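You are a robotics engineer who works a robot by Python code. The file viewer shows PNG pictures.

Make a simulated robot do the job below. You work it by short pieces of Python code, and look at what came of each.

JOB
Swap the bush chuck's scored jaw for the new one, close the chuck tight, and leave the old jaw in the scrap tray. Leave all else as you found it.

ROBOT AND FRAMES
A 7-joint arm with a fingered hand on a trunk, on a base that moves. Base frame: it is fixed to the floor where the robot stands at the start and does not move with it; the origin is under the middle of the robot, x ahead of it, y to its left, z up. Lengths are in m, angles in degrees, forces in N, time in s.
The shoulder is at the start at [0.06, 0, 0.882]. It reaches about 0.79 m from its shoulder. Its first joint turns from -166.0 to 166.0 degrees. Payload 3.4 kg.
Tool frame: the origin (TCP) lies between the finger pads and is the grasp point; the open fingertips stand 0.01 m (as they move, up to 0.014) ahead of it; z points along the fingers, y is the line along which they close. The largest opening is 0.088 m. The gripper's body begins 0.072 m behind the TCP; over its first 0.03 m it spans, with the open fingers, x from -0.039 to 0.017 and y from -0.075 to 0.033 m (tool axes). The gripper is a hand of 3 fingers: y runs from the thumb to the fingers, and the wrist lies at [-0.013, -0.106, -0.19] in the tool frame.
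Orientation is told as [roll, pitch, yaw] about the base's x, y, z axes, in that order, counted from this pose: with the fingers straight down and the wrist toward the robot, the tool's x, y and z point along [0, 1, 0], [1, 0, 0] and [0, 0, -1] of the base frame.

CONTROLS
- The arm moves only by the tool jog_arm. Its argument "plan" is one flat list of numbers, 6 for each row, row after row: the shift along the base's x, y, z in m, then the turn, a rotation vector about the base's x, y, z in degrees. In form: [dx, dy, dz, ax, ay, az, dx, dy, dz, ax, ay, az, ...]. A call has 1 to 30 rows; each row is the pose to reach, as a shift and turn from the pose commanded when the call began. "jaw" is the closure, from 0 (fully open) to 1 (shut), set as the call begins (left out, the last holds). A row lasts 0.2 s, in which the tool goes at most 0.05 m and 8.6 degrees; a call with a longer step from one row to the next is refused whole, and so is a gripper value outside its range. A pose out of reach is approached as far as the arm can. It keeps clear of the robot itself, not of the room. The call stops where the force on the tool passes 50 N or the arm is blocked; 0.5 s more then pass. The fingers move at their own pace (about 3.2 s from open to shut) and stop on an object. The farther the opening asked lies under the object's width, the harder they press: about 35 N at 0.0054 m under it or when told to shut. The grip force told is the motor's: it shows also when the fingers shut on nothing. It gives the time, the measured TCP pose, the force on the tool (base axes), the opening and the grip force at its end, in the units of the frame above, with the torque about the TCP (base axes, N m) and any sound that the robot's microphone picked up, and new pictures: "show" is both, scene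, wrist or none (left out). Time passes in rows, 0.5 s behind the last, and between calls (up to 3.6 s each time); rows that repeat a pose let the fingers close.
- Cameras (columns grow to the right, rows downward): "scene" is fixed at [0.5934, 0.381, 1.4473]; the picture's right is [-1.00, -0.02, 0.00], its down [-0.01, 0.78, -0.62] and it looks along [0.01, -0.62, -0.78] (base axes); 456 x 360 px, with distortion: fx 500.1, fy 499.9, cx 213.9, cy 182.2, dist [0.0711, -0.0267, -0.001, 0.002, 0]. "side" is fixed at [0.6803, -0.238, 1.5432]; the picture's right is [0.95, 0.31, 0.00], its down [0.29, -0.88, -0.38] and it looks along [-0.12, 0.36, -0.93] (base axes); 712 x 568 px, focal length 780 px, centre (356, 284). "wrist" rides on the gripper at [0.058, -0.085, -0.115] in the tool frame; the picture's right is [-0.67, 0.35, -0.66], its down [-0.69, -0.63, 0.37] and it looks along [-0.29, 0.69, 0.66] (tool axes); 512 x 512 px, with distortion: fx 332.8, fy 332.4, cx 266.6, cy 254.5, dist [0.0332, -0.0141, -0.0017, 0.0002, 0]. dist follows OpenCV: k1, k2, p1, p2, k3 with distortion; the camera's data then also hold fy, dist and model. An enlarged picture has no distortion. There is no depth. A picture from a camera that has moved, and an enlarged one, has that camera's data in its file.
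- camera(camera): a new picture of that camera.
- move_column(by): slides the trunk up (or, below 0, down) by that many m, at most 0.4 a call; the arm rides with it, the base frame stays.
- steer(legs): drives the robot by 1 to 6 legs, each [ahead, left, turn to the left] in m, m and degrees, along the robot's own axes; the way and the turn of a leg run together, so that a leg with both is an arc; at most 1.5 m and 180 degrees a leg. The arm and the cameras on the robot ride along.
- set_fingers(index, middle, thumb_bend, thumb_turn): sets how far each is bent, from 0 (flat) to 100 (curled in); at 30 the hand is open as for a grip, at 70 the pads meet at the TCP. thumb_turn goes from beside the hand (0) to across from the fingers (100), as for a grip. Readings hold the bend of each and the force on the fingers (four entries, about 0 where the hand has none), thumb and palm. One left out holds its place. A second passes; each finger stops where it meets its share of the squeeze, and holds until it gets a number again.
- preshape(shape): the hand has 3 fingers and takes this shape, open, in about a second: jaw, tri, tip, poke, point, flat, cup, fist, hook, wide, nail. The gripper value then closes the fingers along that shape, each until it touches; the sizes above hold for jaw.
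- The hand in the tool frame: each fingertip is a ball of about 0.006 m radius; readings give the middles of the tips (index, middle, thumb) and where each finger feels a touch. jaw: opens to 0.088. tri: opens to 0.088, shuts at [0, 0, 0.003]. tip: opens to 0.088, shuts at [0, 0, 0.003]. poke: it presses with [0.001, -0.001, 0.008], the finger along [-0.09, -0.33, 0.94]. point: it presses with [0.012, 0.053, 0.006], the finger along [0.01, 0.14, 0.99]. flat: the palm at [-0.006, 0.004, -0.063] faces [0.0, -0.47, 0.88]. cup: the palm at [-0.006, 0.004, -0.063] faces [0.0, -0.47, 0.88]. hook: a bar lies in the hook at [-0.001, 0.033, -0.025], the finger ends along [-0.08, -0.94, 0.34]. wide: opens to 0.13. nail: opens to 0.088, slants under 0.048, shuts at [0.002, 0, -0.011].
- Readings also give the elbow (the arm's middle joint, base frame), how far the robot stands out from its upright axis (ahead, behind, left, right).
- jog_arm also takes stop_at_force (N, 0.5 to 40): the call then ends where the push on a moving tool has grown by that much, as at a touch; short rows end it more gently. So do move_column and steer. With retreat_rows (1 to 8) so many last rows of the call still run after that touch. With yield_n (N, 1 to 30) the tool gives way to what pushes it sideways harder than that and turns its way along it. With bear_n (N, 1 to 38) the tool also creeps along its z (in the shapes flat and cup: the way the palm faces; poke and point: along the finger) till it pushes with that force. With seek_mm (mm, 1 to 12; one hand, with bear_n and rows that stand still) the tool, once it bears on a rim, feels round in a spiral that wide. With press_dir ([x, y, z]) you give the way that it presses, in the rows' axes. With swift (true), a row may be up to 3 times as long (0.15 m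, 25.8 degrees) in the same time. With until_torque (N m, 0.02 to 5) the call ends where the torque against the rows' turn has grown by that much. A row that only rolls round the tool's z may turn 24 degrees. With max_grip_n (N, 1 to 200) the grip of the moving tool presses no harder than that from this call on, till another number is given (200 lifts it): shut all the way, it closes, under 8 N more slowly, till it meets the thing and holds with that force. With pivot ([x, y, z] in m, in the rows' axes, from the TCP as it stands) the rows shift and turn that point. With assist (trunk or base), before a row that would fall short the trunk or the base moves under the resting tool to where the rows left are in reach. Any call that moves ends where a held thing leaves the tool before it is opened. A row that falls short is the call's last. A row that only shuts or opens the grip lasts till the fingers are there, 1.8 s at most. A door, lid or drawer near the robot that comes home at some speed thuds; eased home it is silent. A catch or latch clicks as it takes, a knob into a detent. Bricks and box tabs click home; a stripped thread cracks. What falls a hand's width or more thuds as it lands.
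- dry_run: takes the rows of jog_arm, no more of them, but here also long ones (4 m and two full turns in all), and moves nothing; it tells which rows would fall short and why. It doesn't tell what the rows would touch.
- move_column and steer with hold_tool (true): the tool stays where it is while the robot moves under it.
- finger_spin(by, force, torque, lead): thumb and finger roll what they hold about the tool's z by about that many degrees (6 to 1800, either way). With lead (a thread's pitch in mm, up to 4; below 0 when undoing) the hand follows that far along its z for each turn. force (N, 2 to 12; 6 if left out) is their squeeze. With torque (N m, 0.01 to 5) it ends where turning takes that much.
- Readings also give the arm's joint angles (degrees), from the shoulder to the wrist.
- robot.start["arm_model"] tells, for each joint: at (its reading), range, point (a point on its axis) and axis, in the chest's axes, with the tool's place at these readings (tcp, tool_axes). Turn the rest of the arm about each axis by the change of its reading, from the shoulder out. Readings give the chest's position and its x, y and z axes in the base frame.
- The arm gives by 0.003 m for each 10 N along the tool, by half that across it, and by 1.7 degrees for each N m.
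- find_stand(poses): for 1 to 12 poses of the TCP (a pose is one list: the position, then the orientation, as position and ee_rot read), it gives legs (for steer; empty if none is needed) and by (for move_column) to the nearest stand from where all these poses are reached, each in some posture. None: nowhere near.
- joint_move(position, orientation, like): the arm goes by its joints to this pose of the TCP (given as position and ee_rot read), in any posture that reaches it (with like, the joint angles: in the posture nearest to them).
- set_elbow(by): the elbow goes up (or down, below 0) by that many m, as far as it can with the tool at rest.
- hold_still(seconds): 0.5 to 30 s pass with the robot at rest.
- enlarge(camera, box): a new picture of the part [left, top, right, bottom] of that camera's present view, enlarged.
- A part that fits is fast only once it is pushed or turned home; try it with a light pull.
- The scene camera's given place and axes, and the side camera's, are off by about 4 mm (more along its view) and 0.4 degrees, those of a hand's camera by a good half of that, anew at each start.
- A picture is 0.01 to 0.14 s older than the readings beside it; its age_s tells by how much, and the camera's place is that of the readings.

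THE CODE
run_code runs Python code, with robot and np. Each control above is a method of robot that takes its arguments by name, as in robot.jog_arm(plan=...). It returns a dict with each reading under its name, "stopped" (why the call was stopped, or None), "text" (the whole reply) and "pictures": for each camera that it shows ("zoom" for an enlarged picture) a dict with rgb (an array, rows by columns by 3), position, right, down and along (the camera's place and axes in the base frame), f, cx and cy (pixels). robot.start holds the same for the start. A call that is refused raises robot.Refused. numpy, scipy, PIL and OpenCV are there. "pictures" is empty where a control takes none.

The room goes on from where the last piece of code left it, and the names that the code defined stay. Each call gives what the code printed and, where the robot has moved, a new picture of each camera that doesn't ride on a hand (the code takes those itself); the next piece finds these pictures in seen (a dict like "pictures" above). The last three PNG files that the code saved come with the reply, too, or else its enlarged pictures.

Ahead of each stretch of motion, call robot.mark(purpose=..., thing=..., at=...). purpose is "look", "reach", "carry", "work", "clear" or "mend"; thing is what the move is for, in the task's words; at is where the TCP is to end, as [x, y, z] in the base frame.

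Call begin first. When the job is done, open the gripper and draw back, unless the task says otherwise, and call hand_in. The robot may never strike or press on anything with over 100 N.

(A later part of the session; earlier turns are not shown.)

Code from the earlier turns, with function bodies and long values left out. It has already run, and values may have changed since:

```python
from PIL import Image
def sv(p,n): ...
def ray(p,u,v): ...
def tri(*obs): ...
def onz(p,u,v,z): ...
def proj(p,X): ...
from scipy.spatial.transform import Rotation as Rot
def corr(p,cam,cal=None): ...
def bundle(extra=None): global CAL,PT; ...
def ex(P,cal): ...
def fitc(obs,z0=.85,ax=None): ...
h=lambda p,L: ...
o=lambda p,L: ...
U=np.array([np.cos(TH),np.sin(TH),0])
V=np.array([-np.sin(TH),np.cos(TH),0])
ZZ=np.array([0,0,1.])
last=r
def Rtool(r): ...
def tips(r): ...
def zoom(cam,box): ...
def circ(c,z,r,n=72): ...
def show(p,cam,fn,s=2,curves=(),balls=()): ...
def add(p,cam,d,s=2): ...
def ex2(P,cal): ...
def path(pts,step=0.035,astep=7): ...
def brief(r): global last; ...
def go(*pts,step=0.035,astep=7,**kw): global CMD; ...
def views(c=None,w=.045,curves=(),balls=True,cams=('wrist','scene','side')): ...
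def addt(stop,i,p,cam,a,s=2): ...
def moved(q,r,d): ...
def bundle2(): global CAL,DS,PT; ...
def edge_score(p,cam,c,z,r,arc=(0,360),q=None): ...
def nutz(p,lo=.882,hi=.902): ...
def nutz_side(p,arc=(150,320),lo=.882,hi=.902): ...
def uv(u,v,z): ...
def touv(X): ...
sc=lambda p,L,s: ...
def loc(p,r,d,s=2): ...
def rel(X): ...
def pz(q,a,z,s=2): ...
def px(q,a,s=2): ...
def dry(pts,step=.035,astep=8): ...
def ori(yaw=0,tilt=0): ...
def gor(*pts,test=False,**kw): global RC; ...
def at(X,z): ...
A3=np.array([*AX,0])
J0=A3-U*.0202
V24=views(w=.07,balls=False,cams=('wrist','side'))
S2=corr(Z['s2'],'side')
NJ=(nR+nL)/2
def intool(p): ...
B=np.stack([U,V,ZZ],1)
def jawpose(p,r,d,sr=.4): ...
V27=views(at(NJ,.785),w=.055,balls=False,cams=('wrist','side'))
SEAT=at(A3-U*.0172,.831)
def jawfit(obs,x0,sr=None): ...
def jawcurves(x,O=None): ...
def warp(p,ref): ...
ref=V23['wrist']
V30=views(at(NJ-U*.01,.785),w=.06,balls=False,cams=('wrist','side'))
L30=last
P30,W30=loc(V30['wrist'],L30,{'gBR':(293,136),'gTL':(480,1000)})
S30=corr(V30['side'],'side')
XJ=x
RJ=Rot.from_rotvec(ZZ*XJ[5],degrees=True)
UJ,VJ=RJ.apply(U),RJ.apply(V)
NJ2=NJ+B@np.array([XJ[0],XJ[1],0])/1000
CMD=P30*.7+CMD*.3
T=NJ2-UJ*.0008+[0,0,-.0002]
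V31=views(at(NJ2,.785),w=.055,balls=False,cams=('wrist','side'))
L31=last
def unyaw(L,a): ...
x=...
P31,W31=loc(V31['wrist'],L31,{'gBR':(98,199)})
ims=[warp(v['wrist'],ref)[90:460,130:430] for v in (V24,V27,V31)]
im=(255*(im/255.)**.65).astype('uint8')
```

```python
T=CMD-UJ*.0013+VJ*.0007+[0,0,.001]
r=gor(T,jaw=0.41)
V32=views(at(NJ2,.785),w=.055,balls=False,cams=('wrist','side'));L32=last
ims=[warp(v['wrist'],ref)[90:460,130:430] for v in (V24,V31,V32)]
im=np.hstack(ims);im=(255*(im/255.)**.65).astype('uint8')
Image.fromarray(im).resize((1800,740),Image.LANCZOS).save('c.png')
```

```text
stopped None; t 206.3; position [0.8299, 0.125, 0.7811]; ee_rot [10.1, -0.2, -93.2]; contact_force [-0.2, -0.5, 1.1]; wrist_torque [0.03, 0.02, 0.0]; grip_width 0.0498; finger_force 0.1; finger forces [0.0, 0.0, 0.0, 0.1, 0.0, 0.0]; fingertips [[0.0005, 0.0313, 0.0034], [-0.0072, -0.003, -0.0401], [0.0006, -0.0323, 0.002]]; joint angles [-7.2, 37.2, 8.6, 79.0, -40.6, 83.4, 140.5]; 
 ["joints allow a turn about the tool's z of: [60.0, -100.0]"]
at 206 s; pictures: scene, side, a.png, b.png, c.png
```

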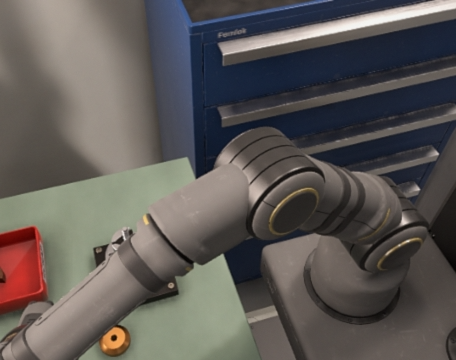

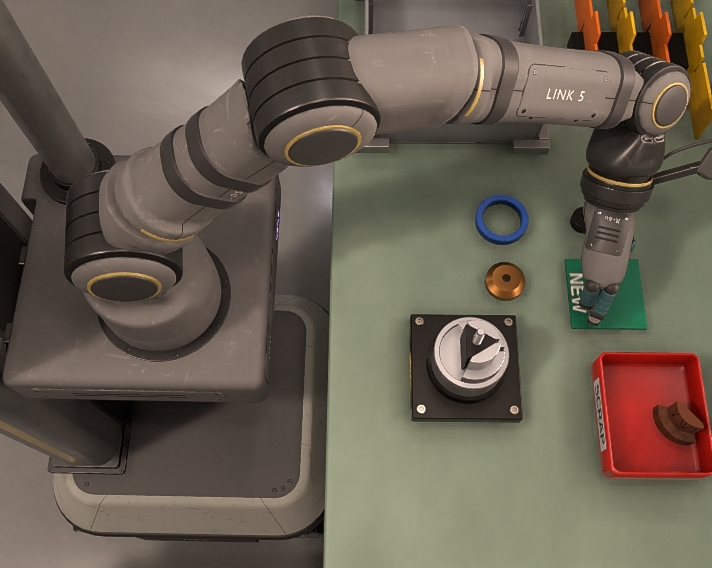

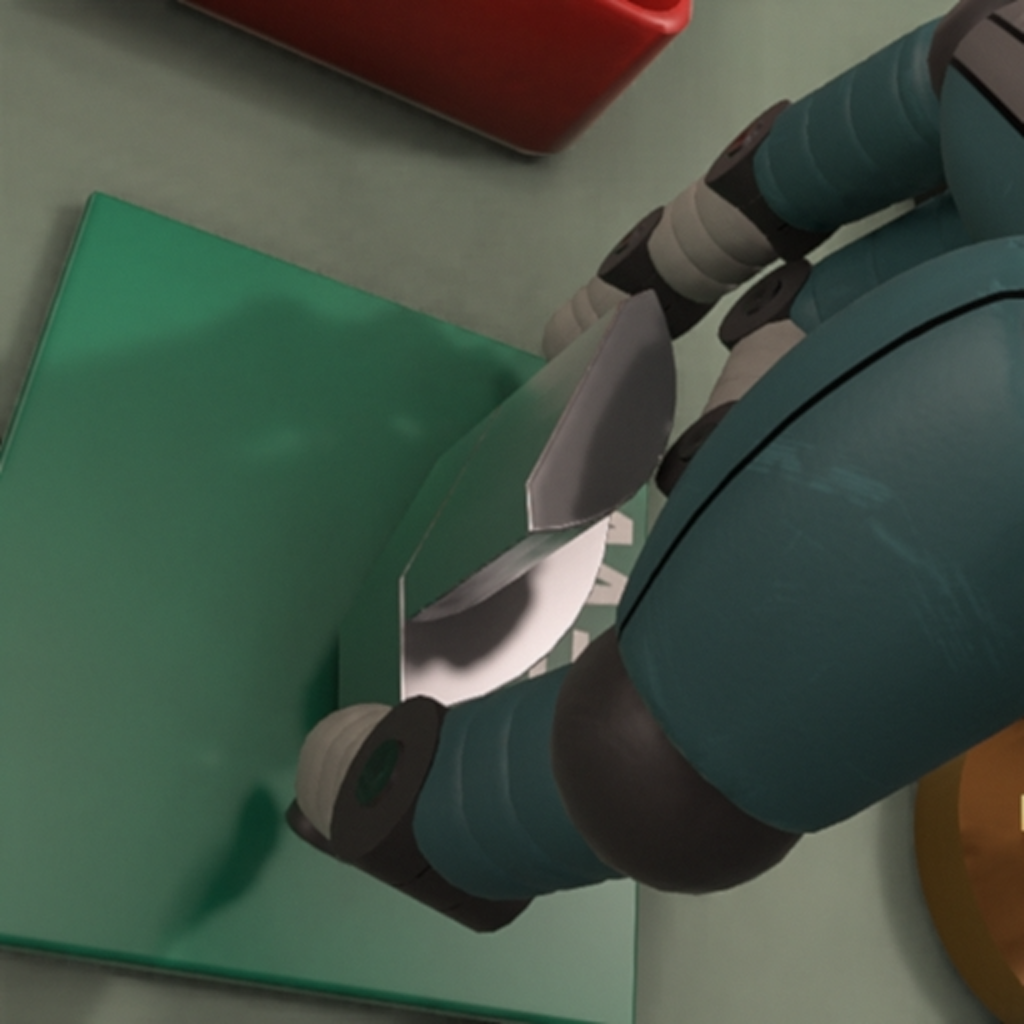

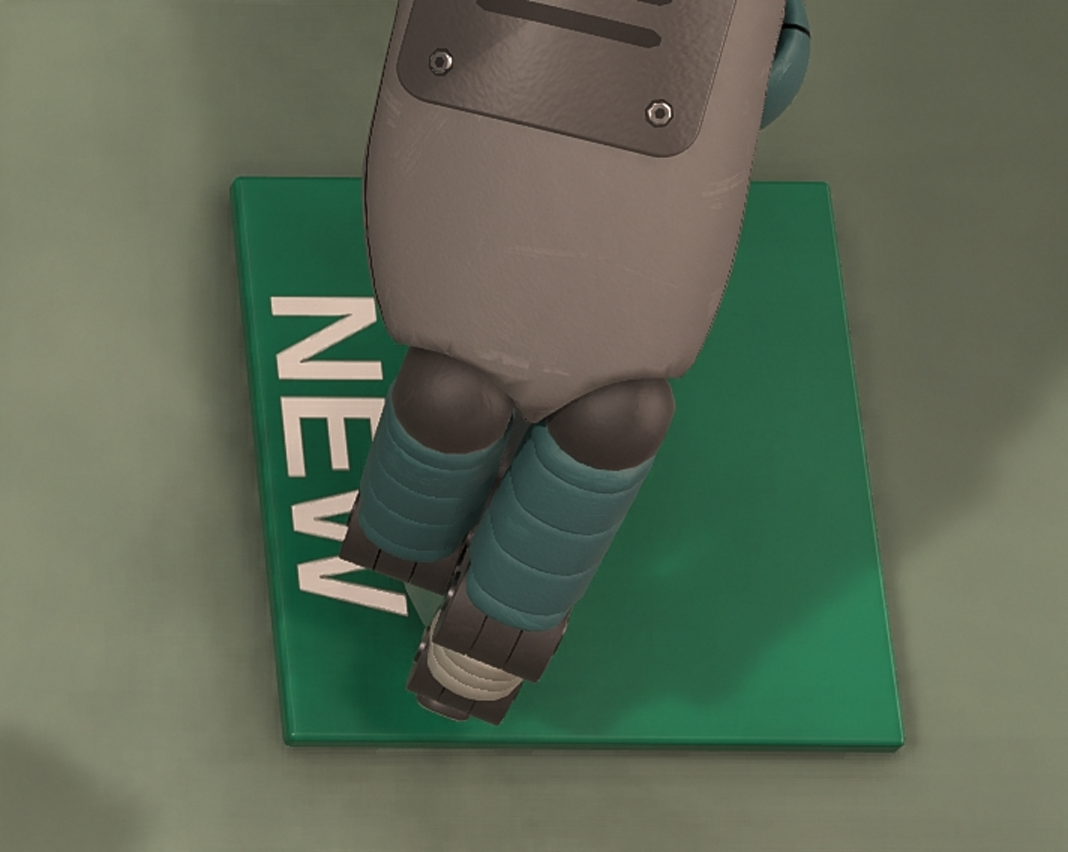

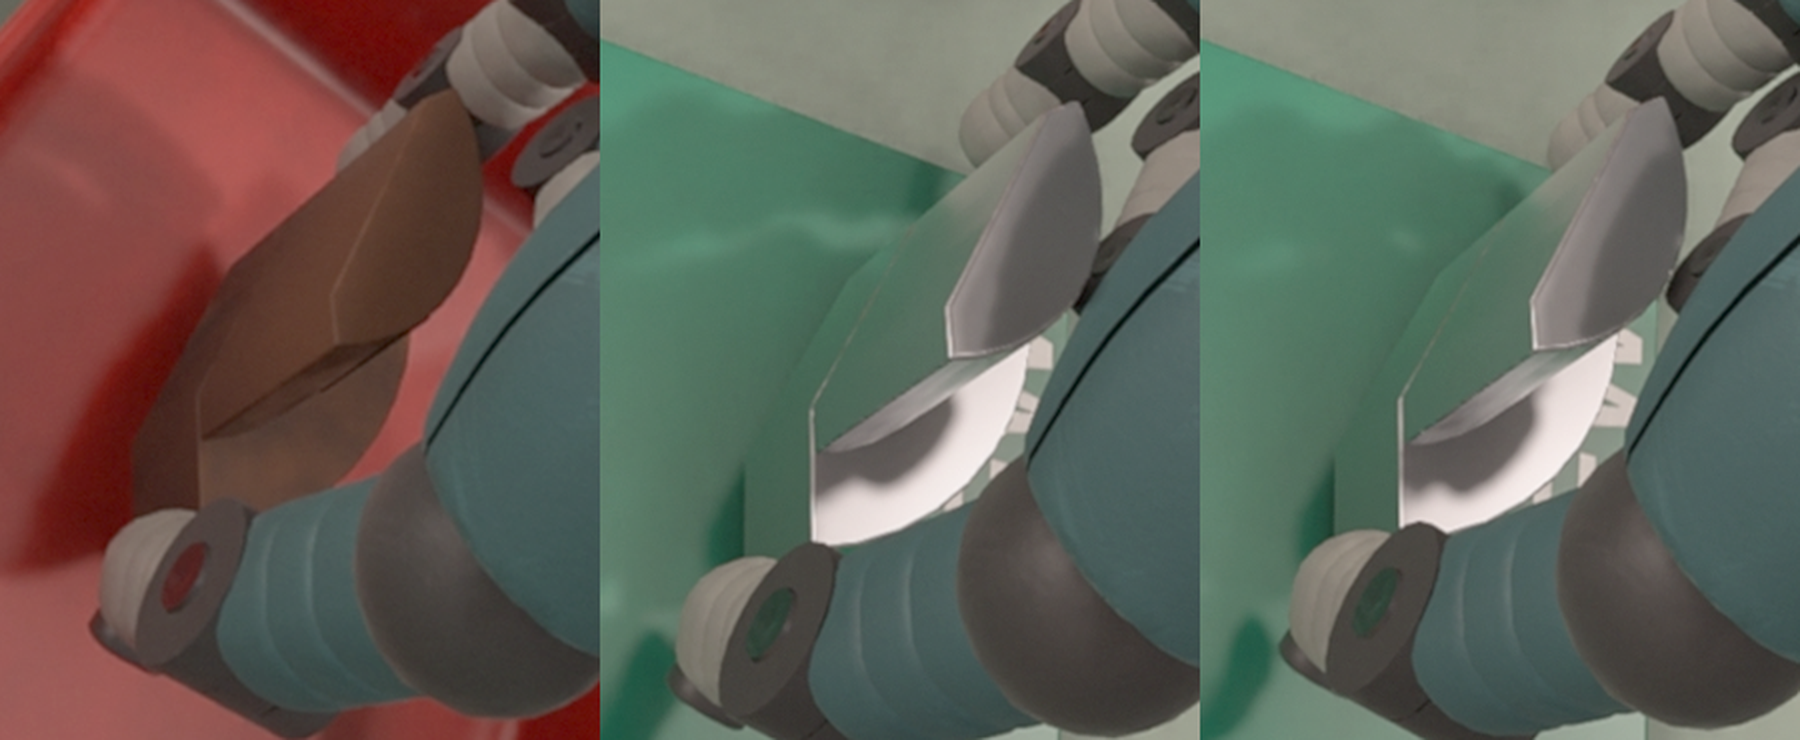

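```python
x=jawpose(V32['wrist'],unyaw(L32,XJ[5]),{'TL':(530,531),'TR':(652,289),'IL':(528,484),'IR':(621,303),'ML':(404,621),'MIL':(401,579),'BIL':(340,625),'BIR':(440,457)})
r=gor(T,T,jaw=0.47,max_grip_n=7)
def cmp3(*Vs):
    im=np.hstack([warp(v['wrist'],ref)[90:460,130:430] for v in Vs]);im=(255*(im/255.)**.65).astype('uint8')
    Image.fromarray(im).resize((600*len(Vs),740),Image.LANCZOS).save('a.png')
V33=views(at(NJ2,.785),w=.055,balls=False,cams=('wrist',));L33=last;cmp3(V24,V32,V33)
```

```text
jaw - TCP (u,v,z mm; deg) [ 0.8   0.28 -0.58 -0.4   0.2  -0.14] cost 5.9
stopped None; t 207.1; position [0.8297, 0.1251, 0.7811]; ee_rot [10.1, -0.2, -93.2]; contact_force [0.4, 1.1, 0.9]; wrist_torque [0.01, 0.01, 0.01]; grip_width 0.0472; finger_force 0.1; finger forces [0.2, 0.0, 0.1, 0.1, 0.8, 0.0]; fingertips [[-0.0002, 0.0289, 0.0034], [-0.0072, -0.0039, -0.0389], [0.0004, -0.0311, 0.0011]]; joint angles [-7.2, 37.2, 8.6, 79.0, -40.6, 83.4, 140.5]; 
 ['mean force: [-0.13, 0.21, 0.15]', 'touch: [-, -, [0.0003, -0.0252, 0.0016]]', "joints allow a turn about the tool's z of: [60.0, -100.0]"]
at 207 s; pictures: scene, side, a.png
```

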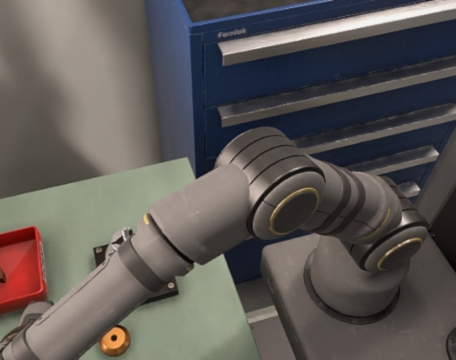

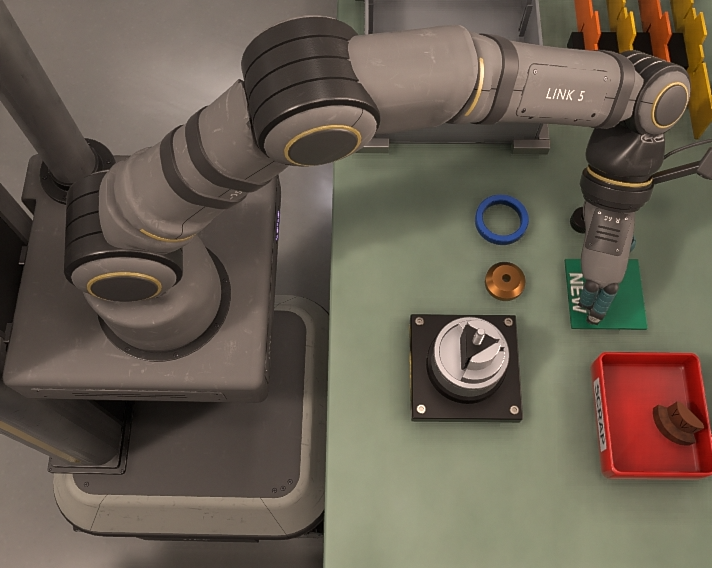

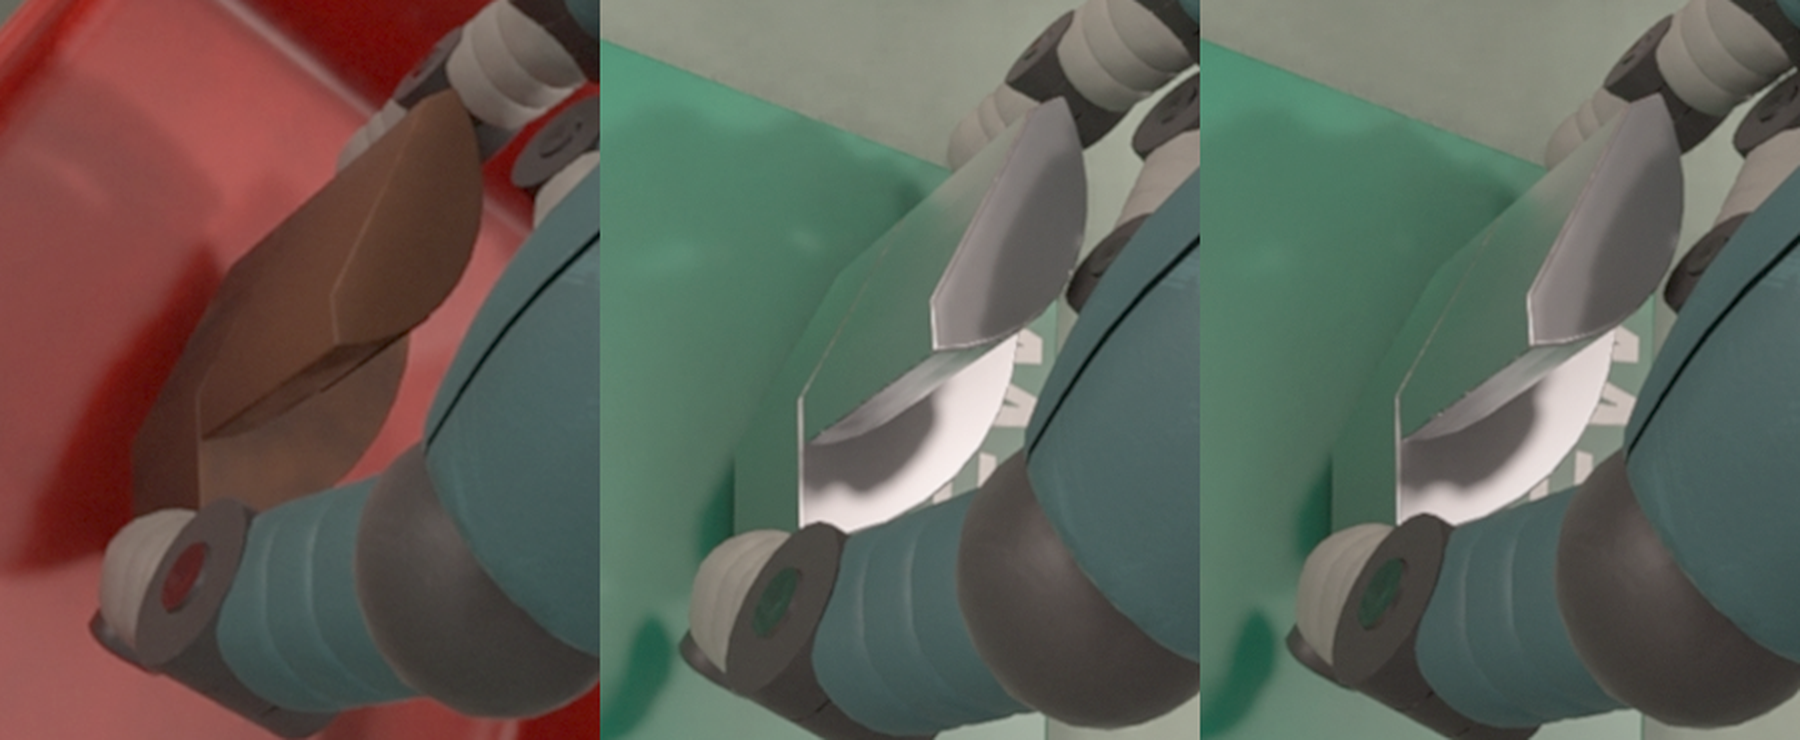

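```python
r=gor(T,T,T+[0,0,.0002],T+[0,0,.0005],jaw=0.54,max_grip_n=7)
V34=views(at(NJ2,.785),w=.055,balls=False,cams=('wrist',));L34=last;cmp3(V24,V33,V34)
```

```text
stopped None; t 208.9; position [0.8295, 0.1254, 0.7815]; ee_rot [10.1, -0.3, -93.2]; contact_force [-0.1, -0.1, -0.5]; wrist_torque [-0.03, -0.01, -0.02]; grip_width 0.0437; finger_force 7.0; finger forces [6.8, 0.0, 0.0, 0.0, 6.3, 0.0]; fingertips [[0.0003, 0.0282, 0.0022], [-0.0074, -0.0014, -0.0487], [0.0006, -0.0284, 0.0031]]; joint angles [-7.2, 37.2, 8.6, 78.9, -40.6, 83.5, 140.5]; 
 ['touch: [[0.0002, 0.0246, 0.0025], -, [0.0011, -0.0251, 0.003]]', "joints allow a turn about the tool's z of: [60.0, -100.0]"]
at 209 s; pictures: scene, side, a.png
```

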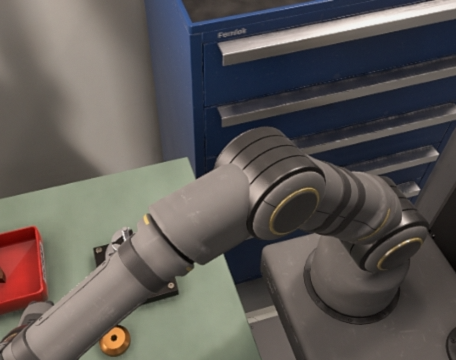

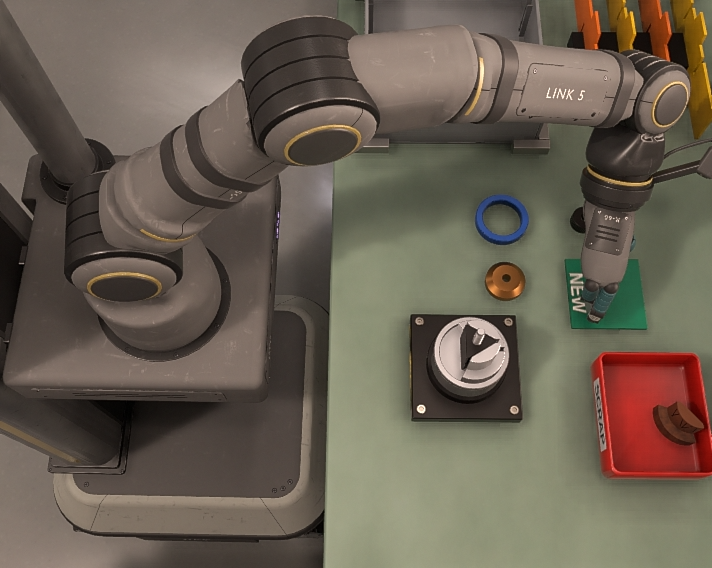

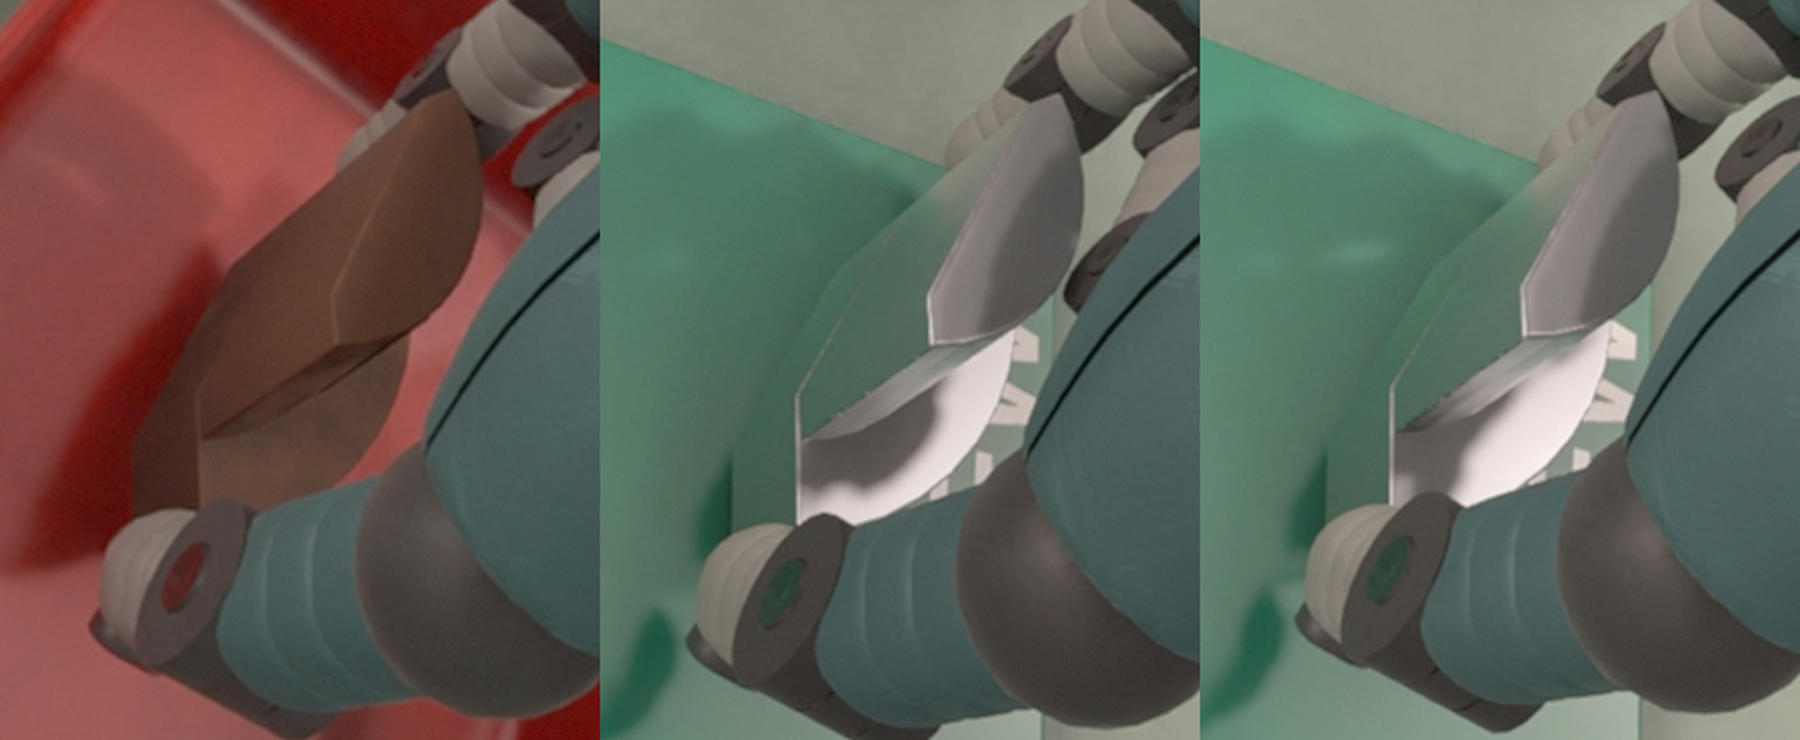

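```python
robot.mark(purpose='carry',thing="new jaw",at=[float(x) for x in SEAT])
c=CMD.copy();a=touv(A3)
r=gor(c+[0,0,.002],c+[0,0,.006],c+[0,0,.012])
pts=[c+[0,0,.03]-U*.005,uv(.79,-.127,.845),(uv(.73,-.125,.868),ori(-90,-10)),uv(.678,-.138,.874),uv(.659,-.178,.872),uv(a[0]-.025,a[1]+.005,.864),uv(a[0]-.023,a[1],.856),uv(a[0]-.022,a[1],.848)]
if r['grip_width']>.041 and r['finger_force']>4 and gor(*pts,test=True,step=.022):
    r=gor(*pts,step=.022)
V35=views(at(J0,.845),w=.055,balls=False);L35=last
```

```text
stopped None; t 210.0; position [0.8288, 0.1244, 0.7946]; ee_rot [10.1, -0.2, -93.2]; contact_force [-1.0, 0.6, -2.7]; wrist_torque [-0.01, 0.02, -0.01]; grip_width 0.0437; finger_force 7.1; finger forces [6.7, 0.1, 0.0, 0.1, 6.3, 0.0]; fingertips [[0.0003, 0.0282, 0.0022], [-0.0074, -0.0014, -0.0487], [0.0006, -0.0284, 0.0031]]; joint angles [-7.3, 36.4, 8.5, 77.7, -40.3, 85.1, 139.2]; 
 ['touch: [[0.0001, 0.024, 0.0031], -, [0.0011, -0.024, 0.003]]', "joints allow a turn about the tool's z of: [60.0, -100.0]"]
17 every row is in reach
fingertips at the last pose, as now bent (base frame): [[0.706, -0.029, 0.846], [0.682, -0.005, 0.896], [0.689, 0.025, 0.846]]
stopped None; t 214.1; position [0.6956, -0.0021, 0.8496]; ee_rot [10.4, -0.1, -72.4]; contact_force [-1.2, -0.6, -0.7]; wrist_torque [-0.01, 0.0, -0.03]; grip_width 0.0437; finger_force 7.2; finger forces [6.8, 0.0, 0.0, 0.1, 6.2, 0.0]; fingertips [[0.0003, 0.0282, 0.0022], [-0.0074, -0.0014, -0.0487], [0.0006, -0.0284, 0.0031]]; joint angles [-0.6, -14.5, 2.7, 131.3, -42.4, 62.9, 116.4]; 
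 ['touch: [[0.0002, 0.0235, 0.0033], -, [0.0003, -0.0247, 0.0032]]', "joints allow a turn about the tool's z of: [100.0, -50.0]"]
at 214 s; pictures: scene, side, a.png, b.png, c.png
```

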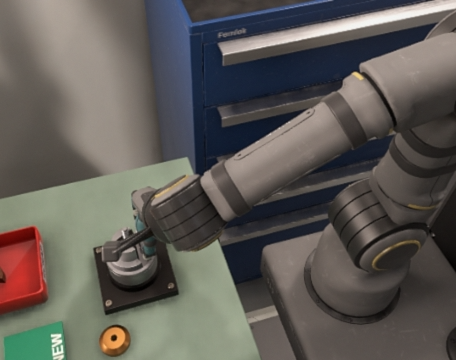

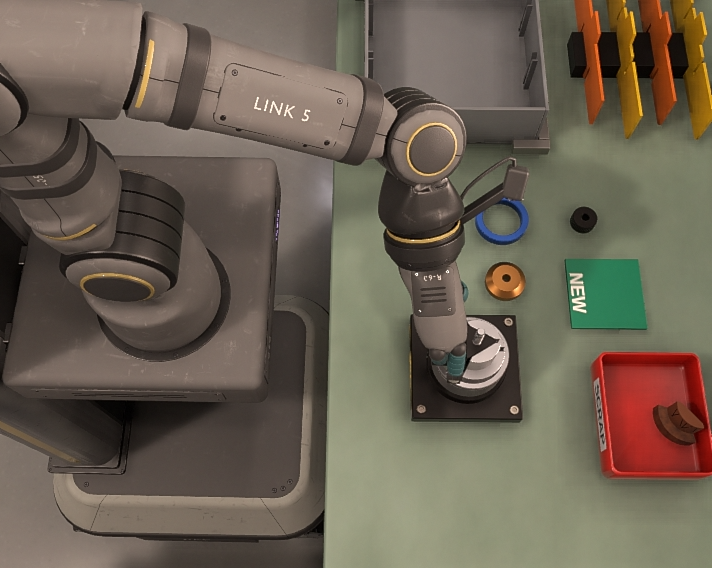

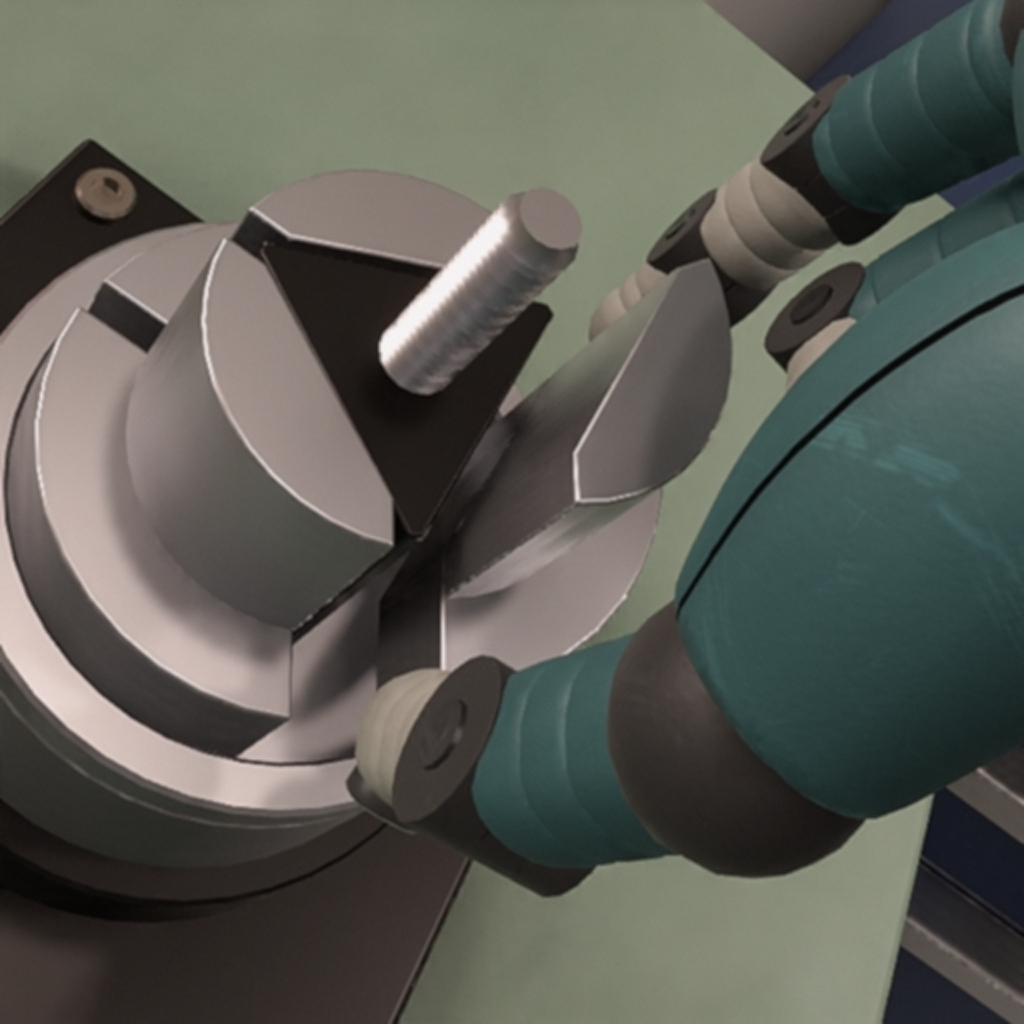

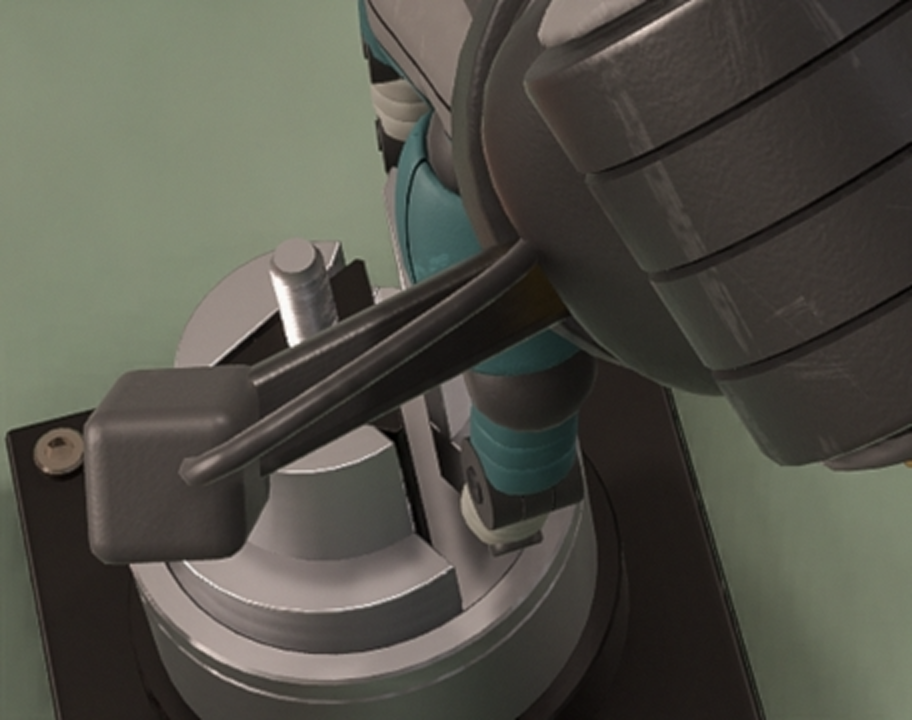

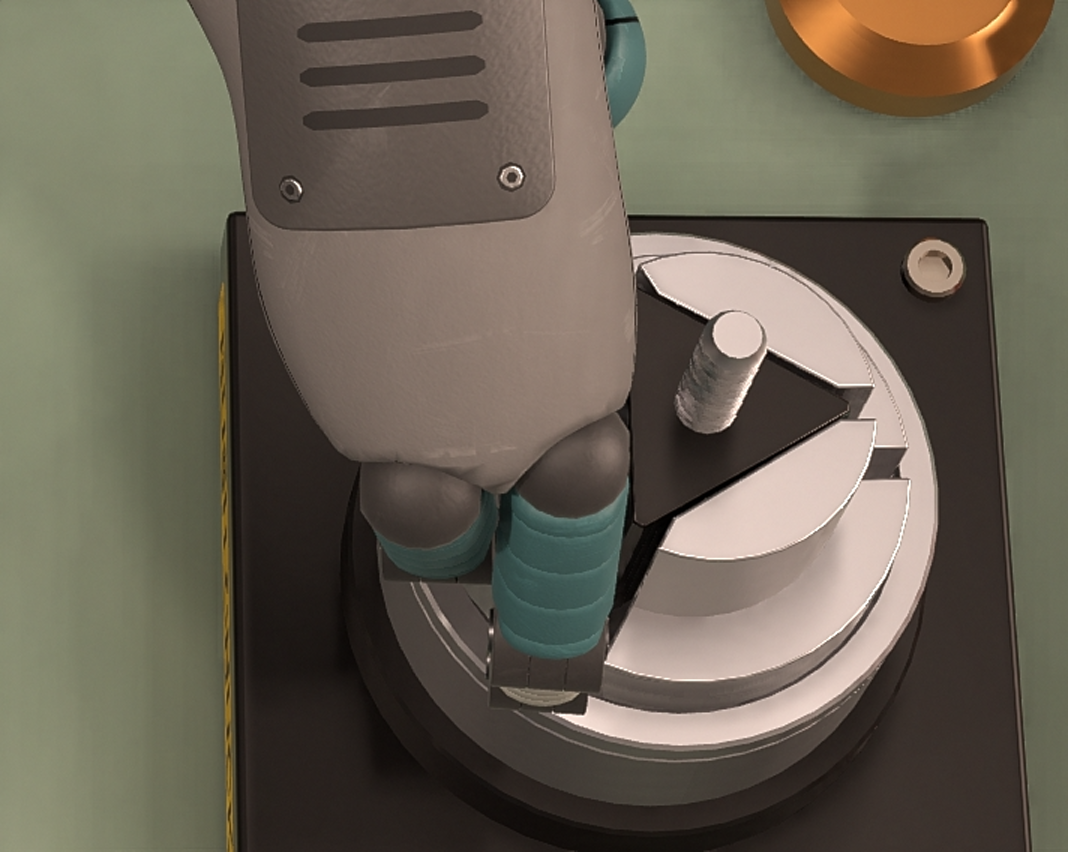

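```python
P35,W35=loc(V35['wrist'],L35,{'stud':(551,219),'sBR':(106,193),'cBR':(90,139),'coreL':(414,536),'coreB':(264,246)})
xh=jawpose(V35['wrist'],L35,{'TL':(578,501),'TR':(709,258),'IL':(576,453),'IR':(674,273),'ML':(444,597)},.5)
print('jaw corner line',rel(P35)+xh[:3],'cmd',rel(CMD))
```

```text
true TCP [ 0.6965 -0.0012  0.8491] uv rel axis [-0.0227 -0.0003  0.8491] d [ 0.0009  0.0009 -0.0005] [ 0.0257 -0.0613  0.0667]
jaw - TCP (u,v,z mm; deg) [ 1.67 -0.46 -1.48  0.34 -0.43 -1.03] cost 12.5
jaw corner line [-21.0634  -0.7577 847.6638] cmd [-22.  -0. 848.]
at 214 s; pictures: none, as the robot has not moved
```

```python
c=CMD.copy();Rn=Rot.from_rotvec(ZZ*.7,degrees=True)*ori(-90,-10)
T=c+U*.0041+V*.0007-ZZ*.0078
r=gor((T,Rn),step=.002,stop_at_force=3.5)
V36=views(at(J0,.84),w=.055,balls=False);L36=last
```

```text
stopped None; t 216.3; position [0.7014, -0.0006, 0.8402]; ee_rot [10.4, -0.1, -71.8]; contact_force [-1.4, -0.2, -0.6]; wrist_torque [0.0, 0.0, -0.01]; grip_width 0.0437; finger_force 6.8; finger forces [6.8, 0.1, 0.0, 0.1, 7.1, 0.0]; fingertips [[0.0003, 0.0282, 0.0022], [-0.0074, -0.0014, -0.0487], [-0.0009, -0.0287, 0.0021]]; joint angles [-0.5, -12.8, 2.9, 131.4, -43.1, 61.4, 117.5]; 
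 ['touch: [[0.0, 0.0243, 0.0033], -, [0.0001, -0.0253, 0.0039]]', "joints allow a turn about the tool's z of: [100.0, -40.0]"]
at 216 s; pictures: scene, side, a.png, b.png, c.png
```

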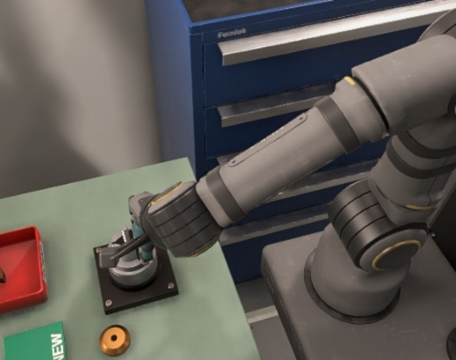

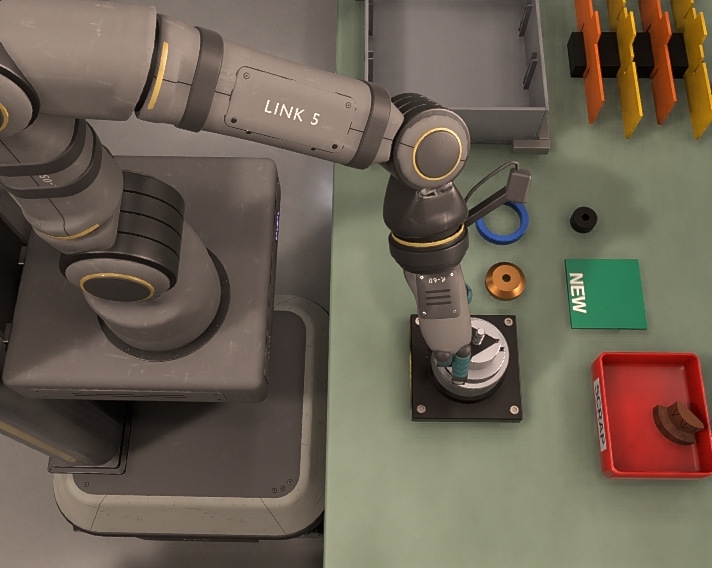

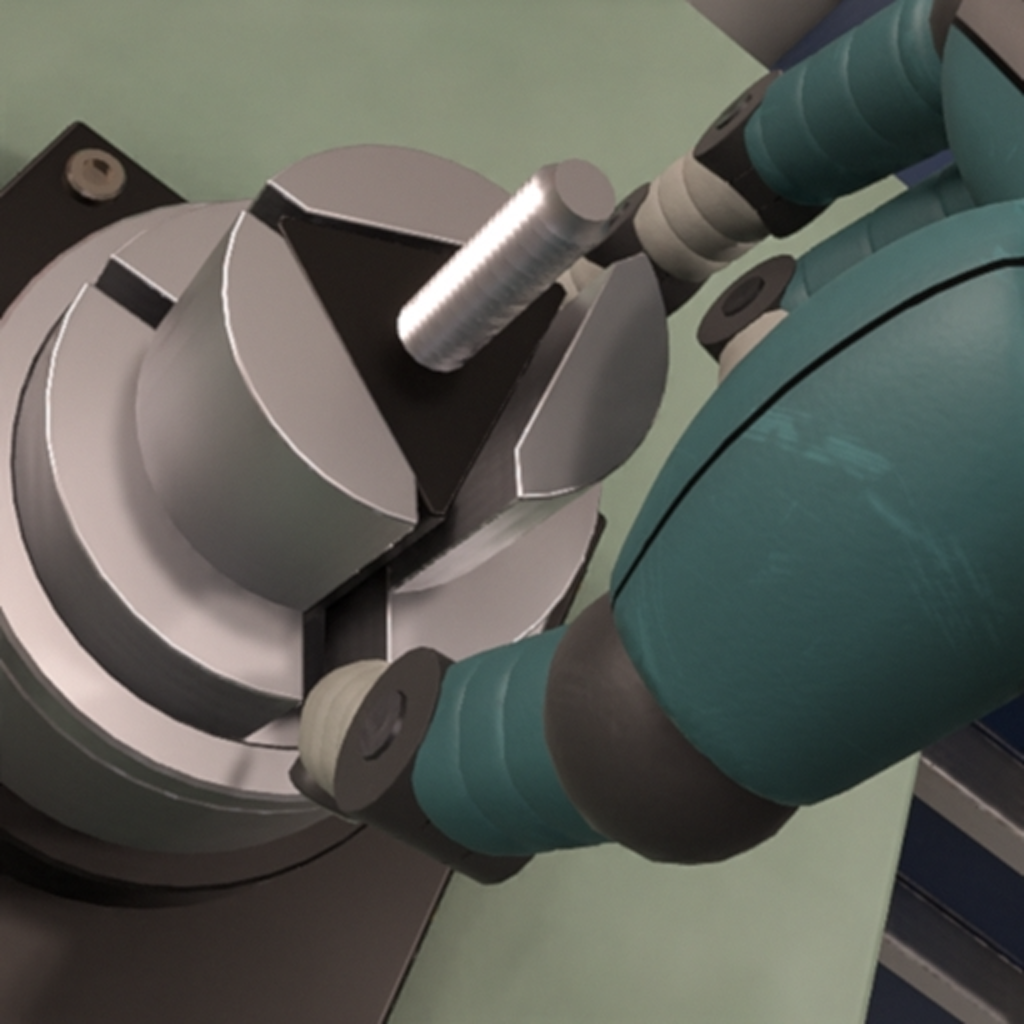

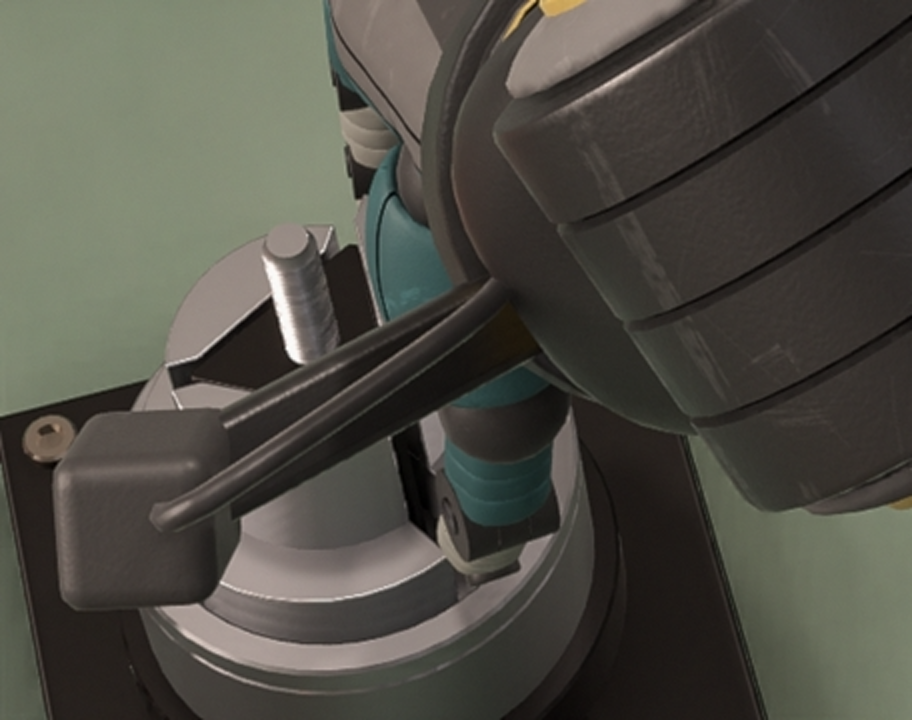

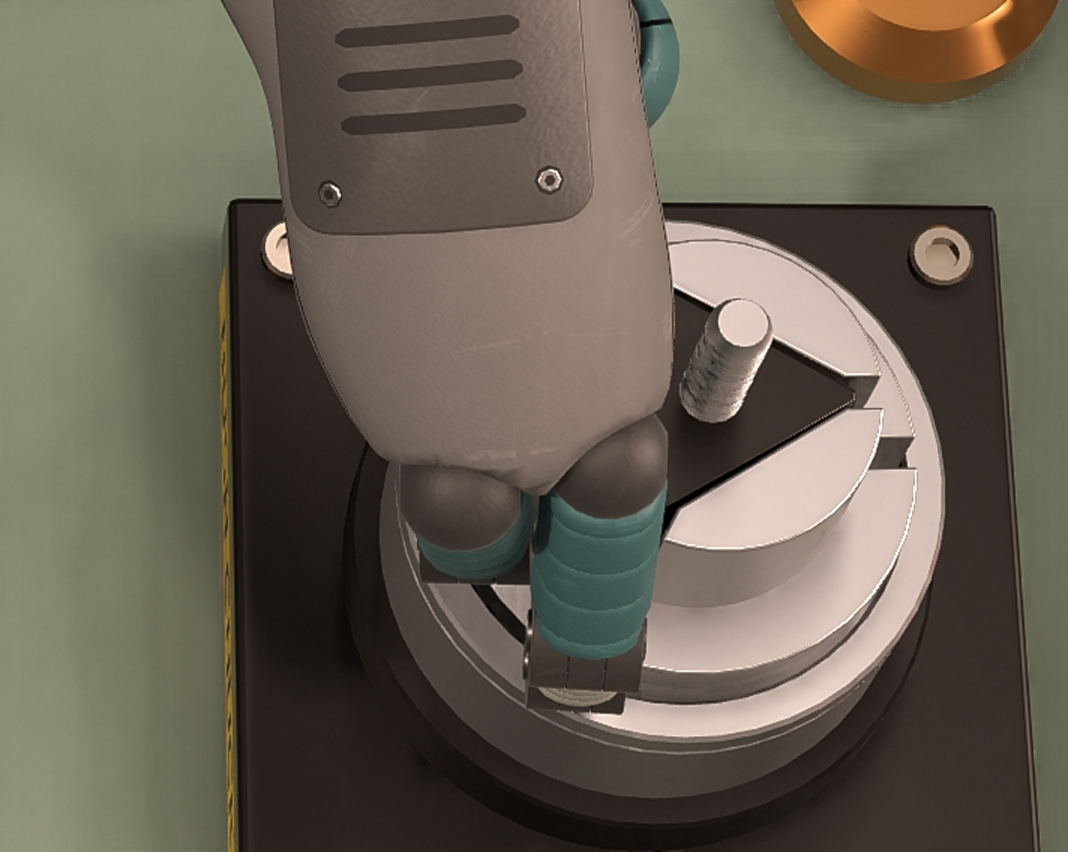

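```python
P36,W36=loc(V36['wrist'],L36,{'stud':(585,191),'sBR':(96,175),'cBR':(79,120),'coreL':(437,516),'coreB':(281,220)})
xh=jawpose(V36['wrist'],L36,{'TL':(520,496),'TR':(645,252),'IL':(518,449),'IR':(613,267),'ML':(389,591)},.5)
j=rel(P36)+xh[:3];print('jaw corner line',j)
if -17.8<j[0]<-15.3 and abs(j[1])<1.3:
    T=CMD-ZZ*(j[2]-831.0)/1000-U*.0003
    r=gor(T,step=.0015,stop_at_force=3.5)
V37=views(at(J0,.835),w=.055,balls=False);L37=last
```

```text
true TCP [0.7016 0.0002 0.841 ] uv rel axis [-0.0174 -0.0005  0.841 ] d [0.0002 0.0008 0.0008] [ 0.059  -0.0747  0.0738]
jaw - TCP (u,v,z mm; deg) [ 0.95 -0.3  -1.07  0.24 -0.04  0.07] cost 5.8
jaw corner line [-16.4686  -0.7624 839.9561]
stopped None; t 217.9; position [0.7007, -0.002, 0.8334]; ee_rot [10.4, -0.1, -71.9]; contact_force [-0.2, 0.6, -1.7]; wrist_torque [-0.05, -0.01, 0.0]; grip_width 0.0437; finger_force 6.8; finger forces [6.4, 0.0, 0.1, 0.0, 6.1, 0.1]; fingertips [[0.0003, 0.0282, 0.0022], [-0.0074, -0.0014, -0.0487], [-0.0009, -0.0287, 0.0021]]; joint angles [-0.3, -12.2, 3.0, 132.6, -43.8, 60.0, 118.9]; 
 ['touch: [[0.0003, 0.024, 0.003], -, [0.0006, -0.0258, 0.0031]]', "joints allow a turn about the tool's z of: [100.0, -40.0]"]
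at 218 s; pictures: scene, side, a.png, b.png, c.png
```

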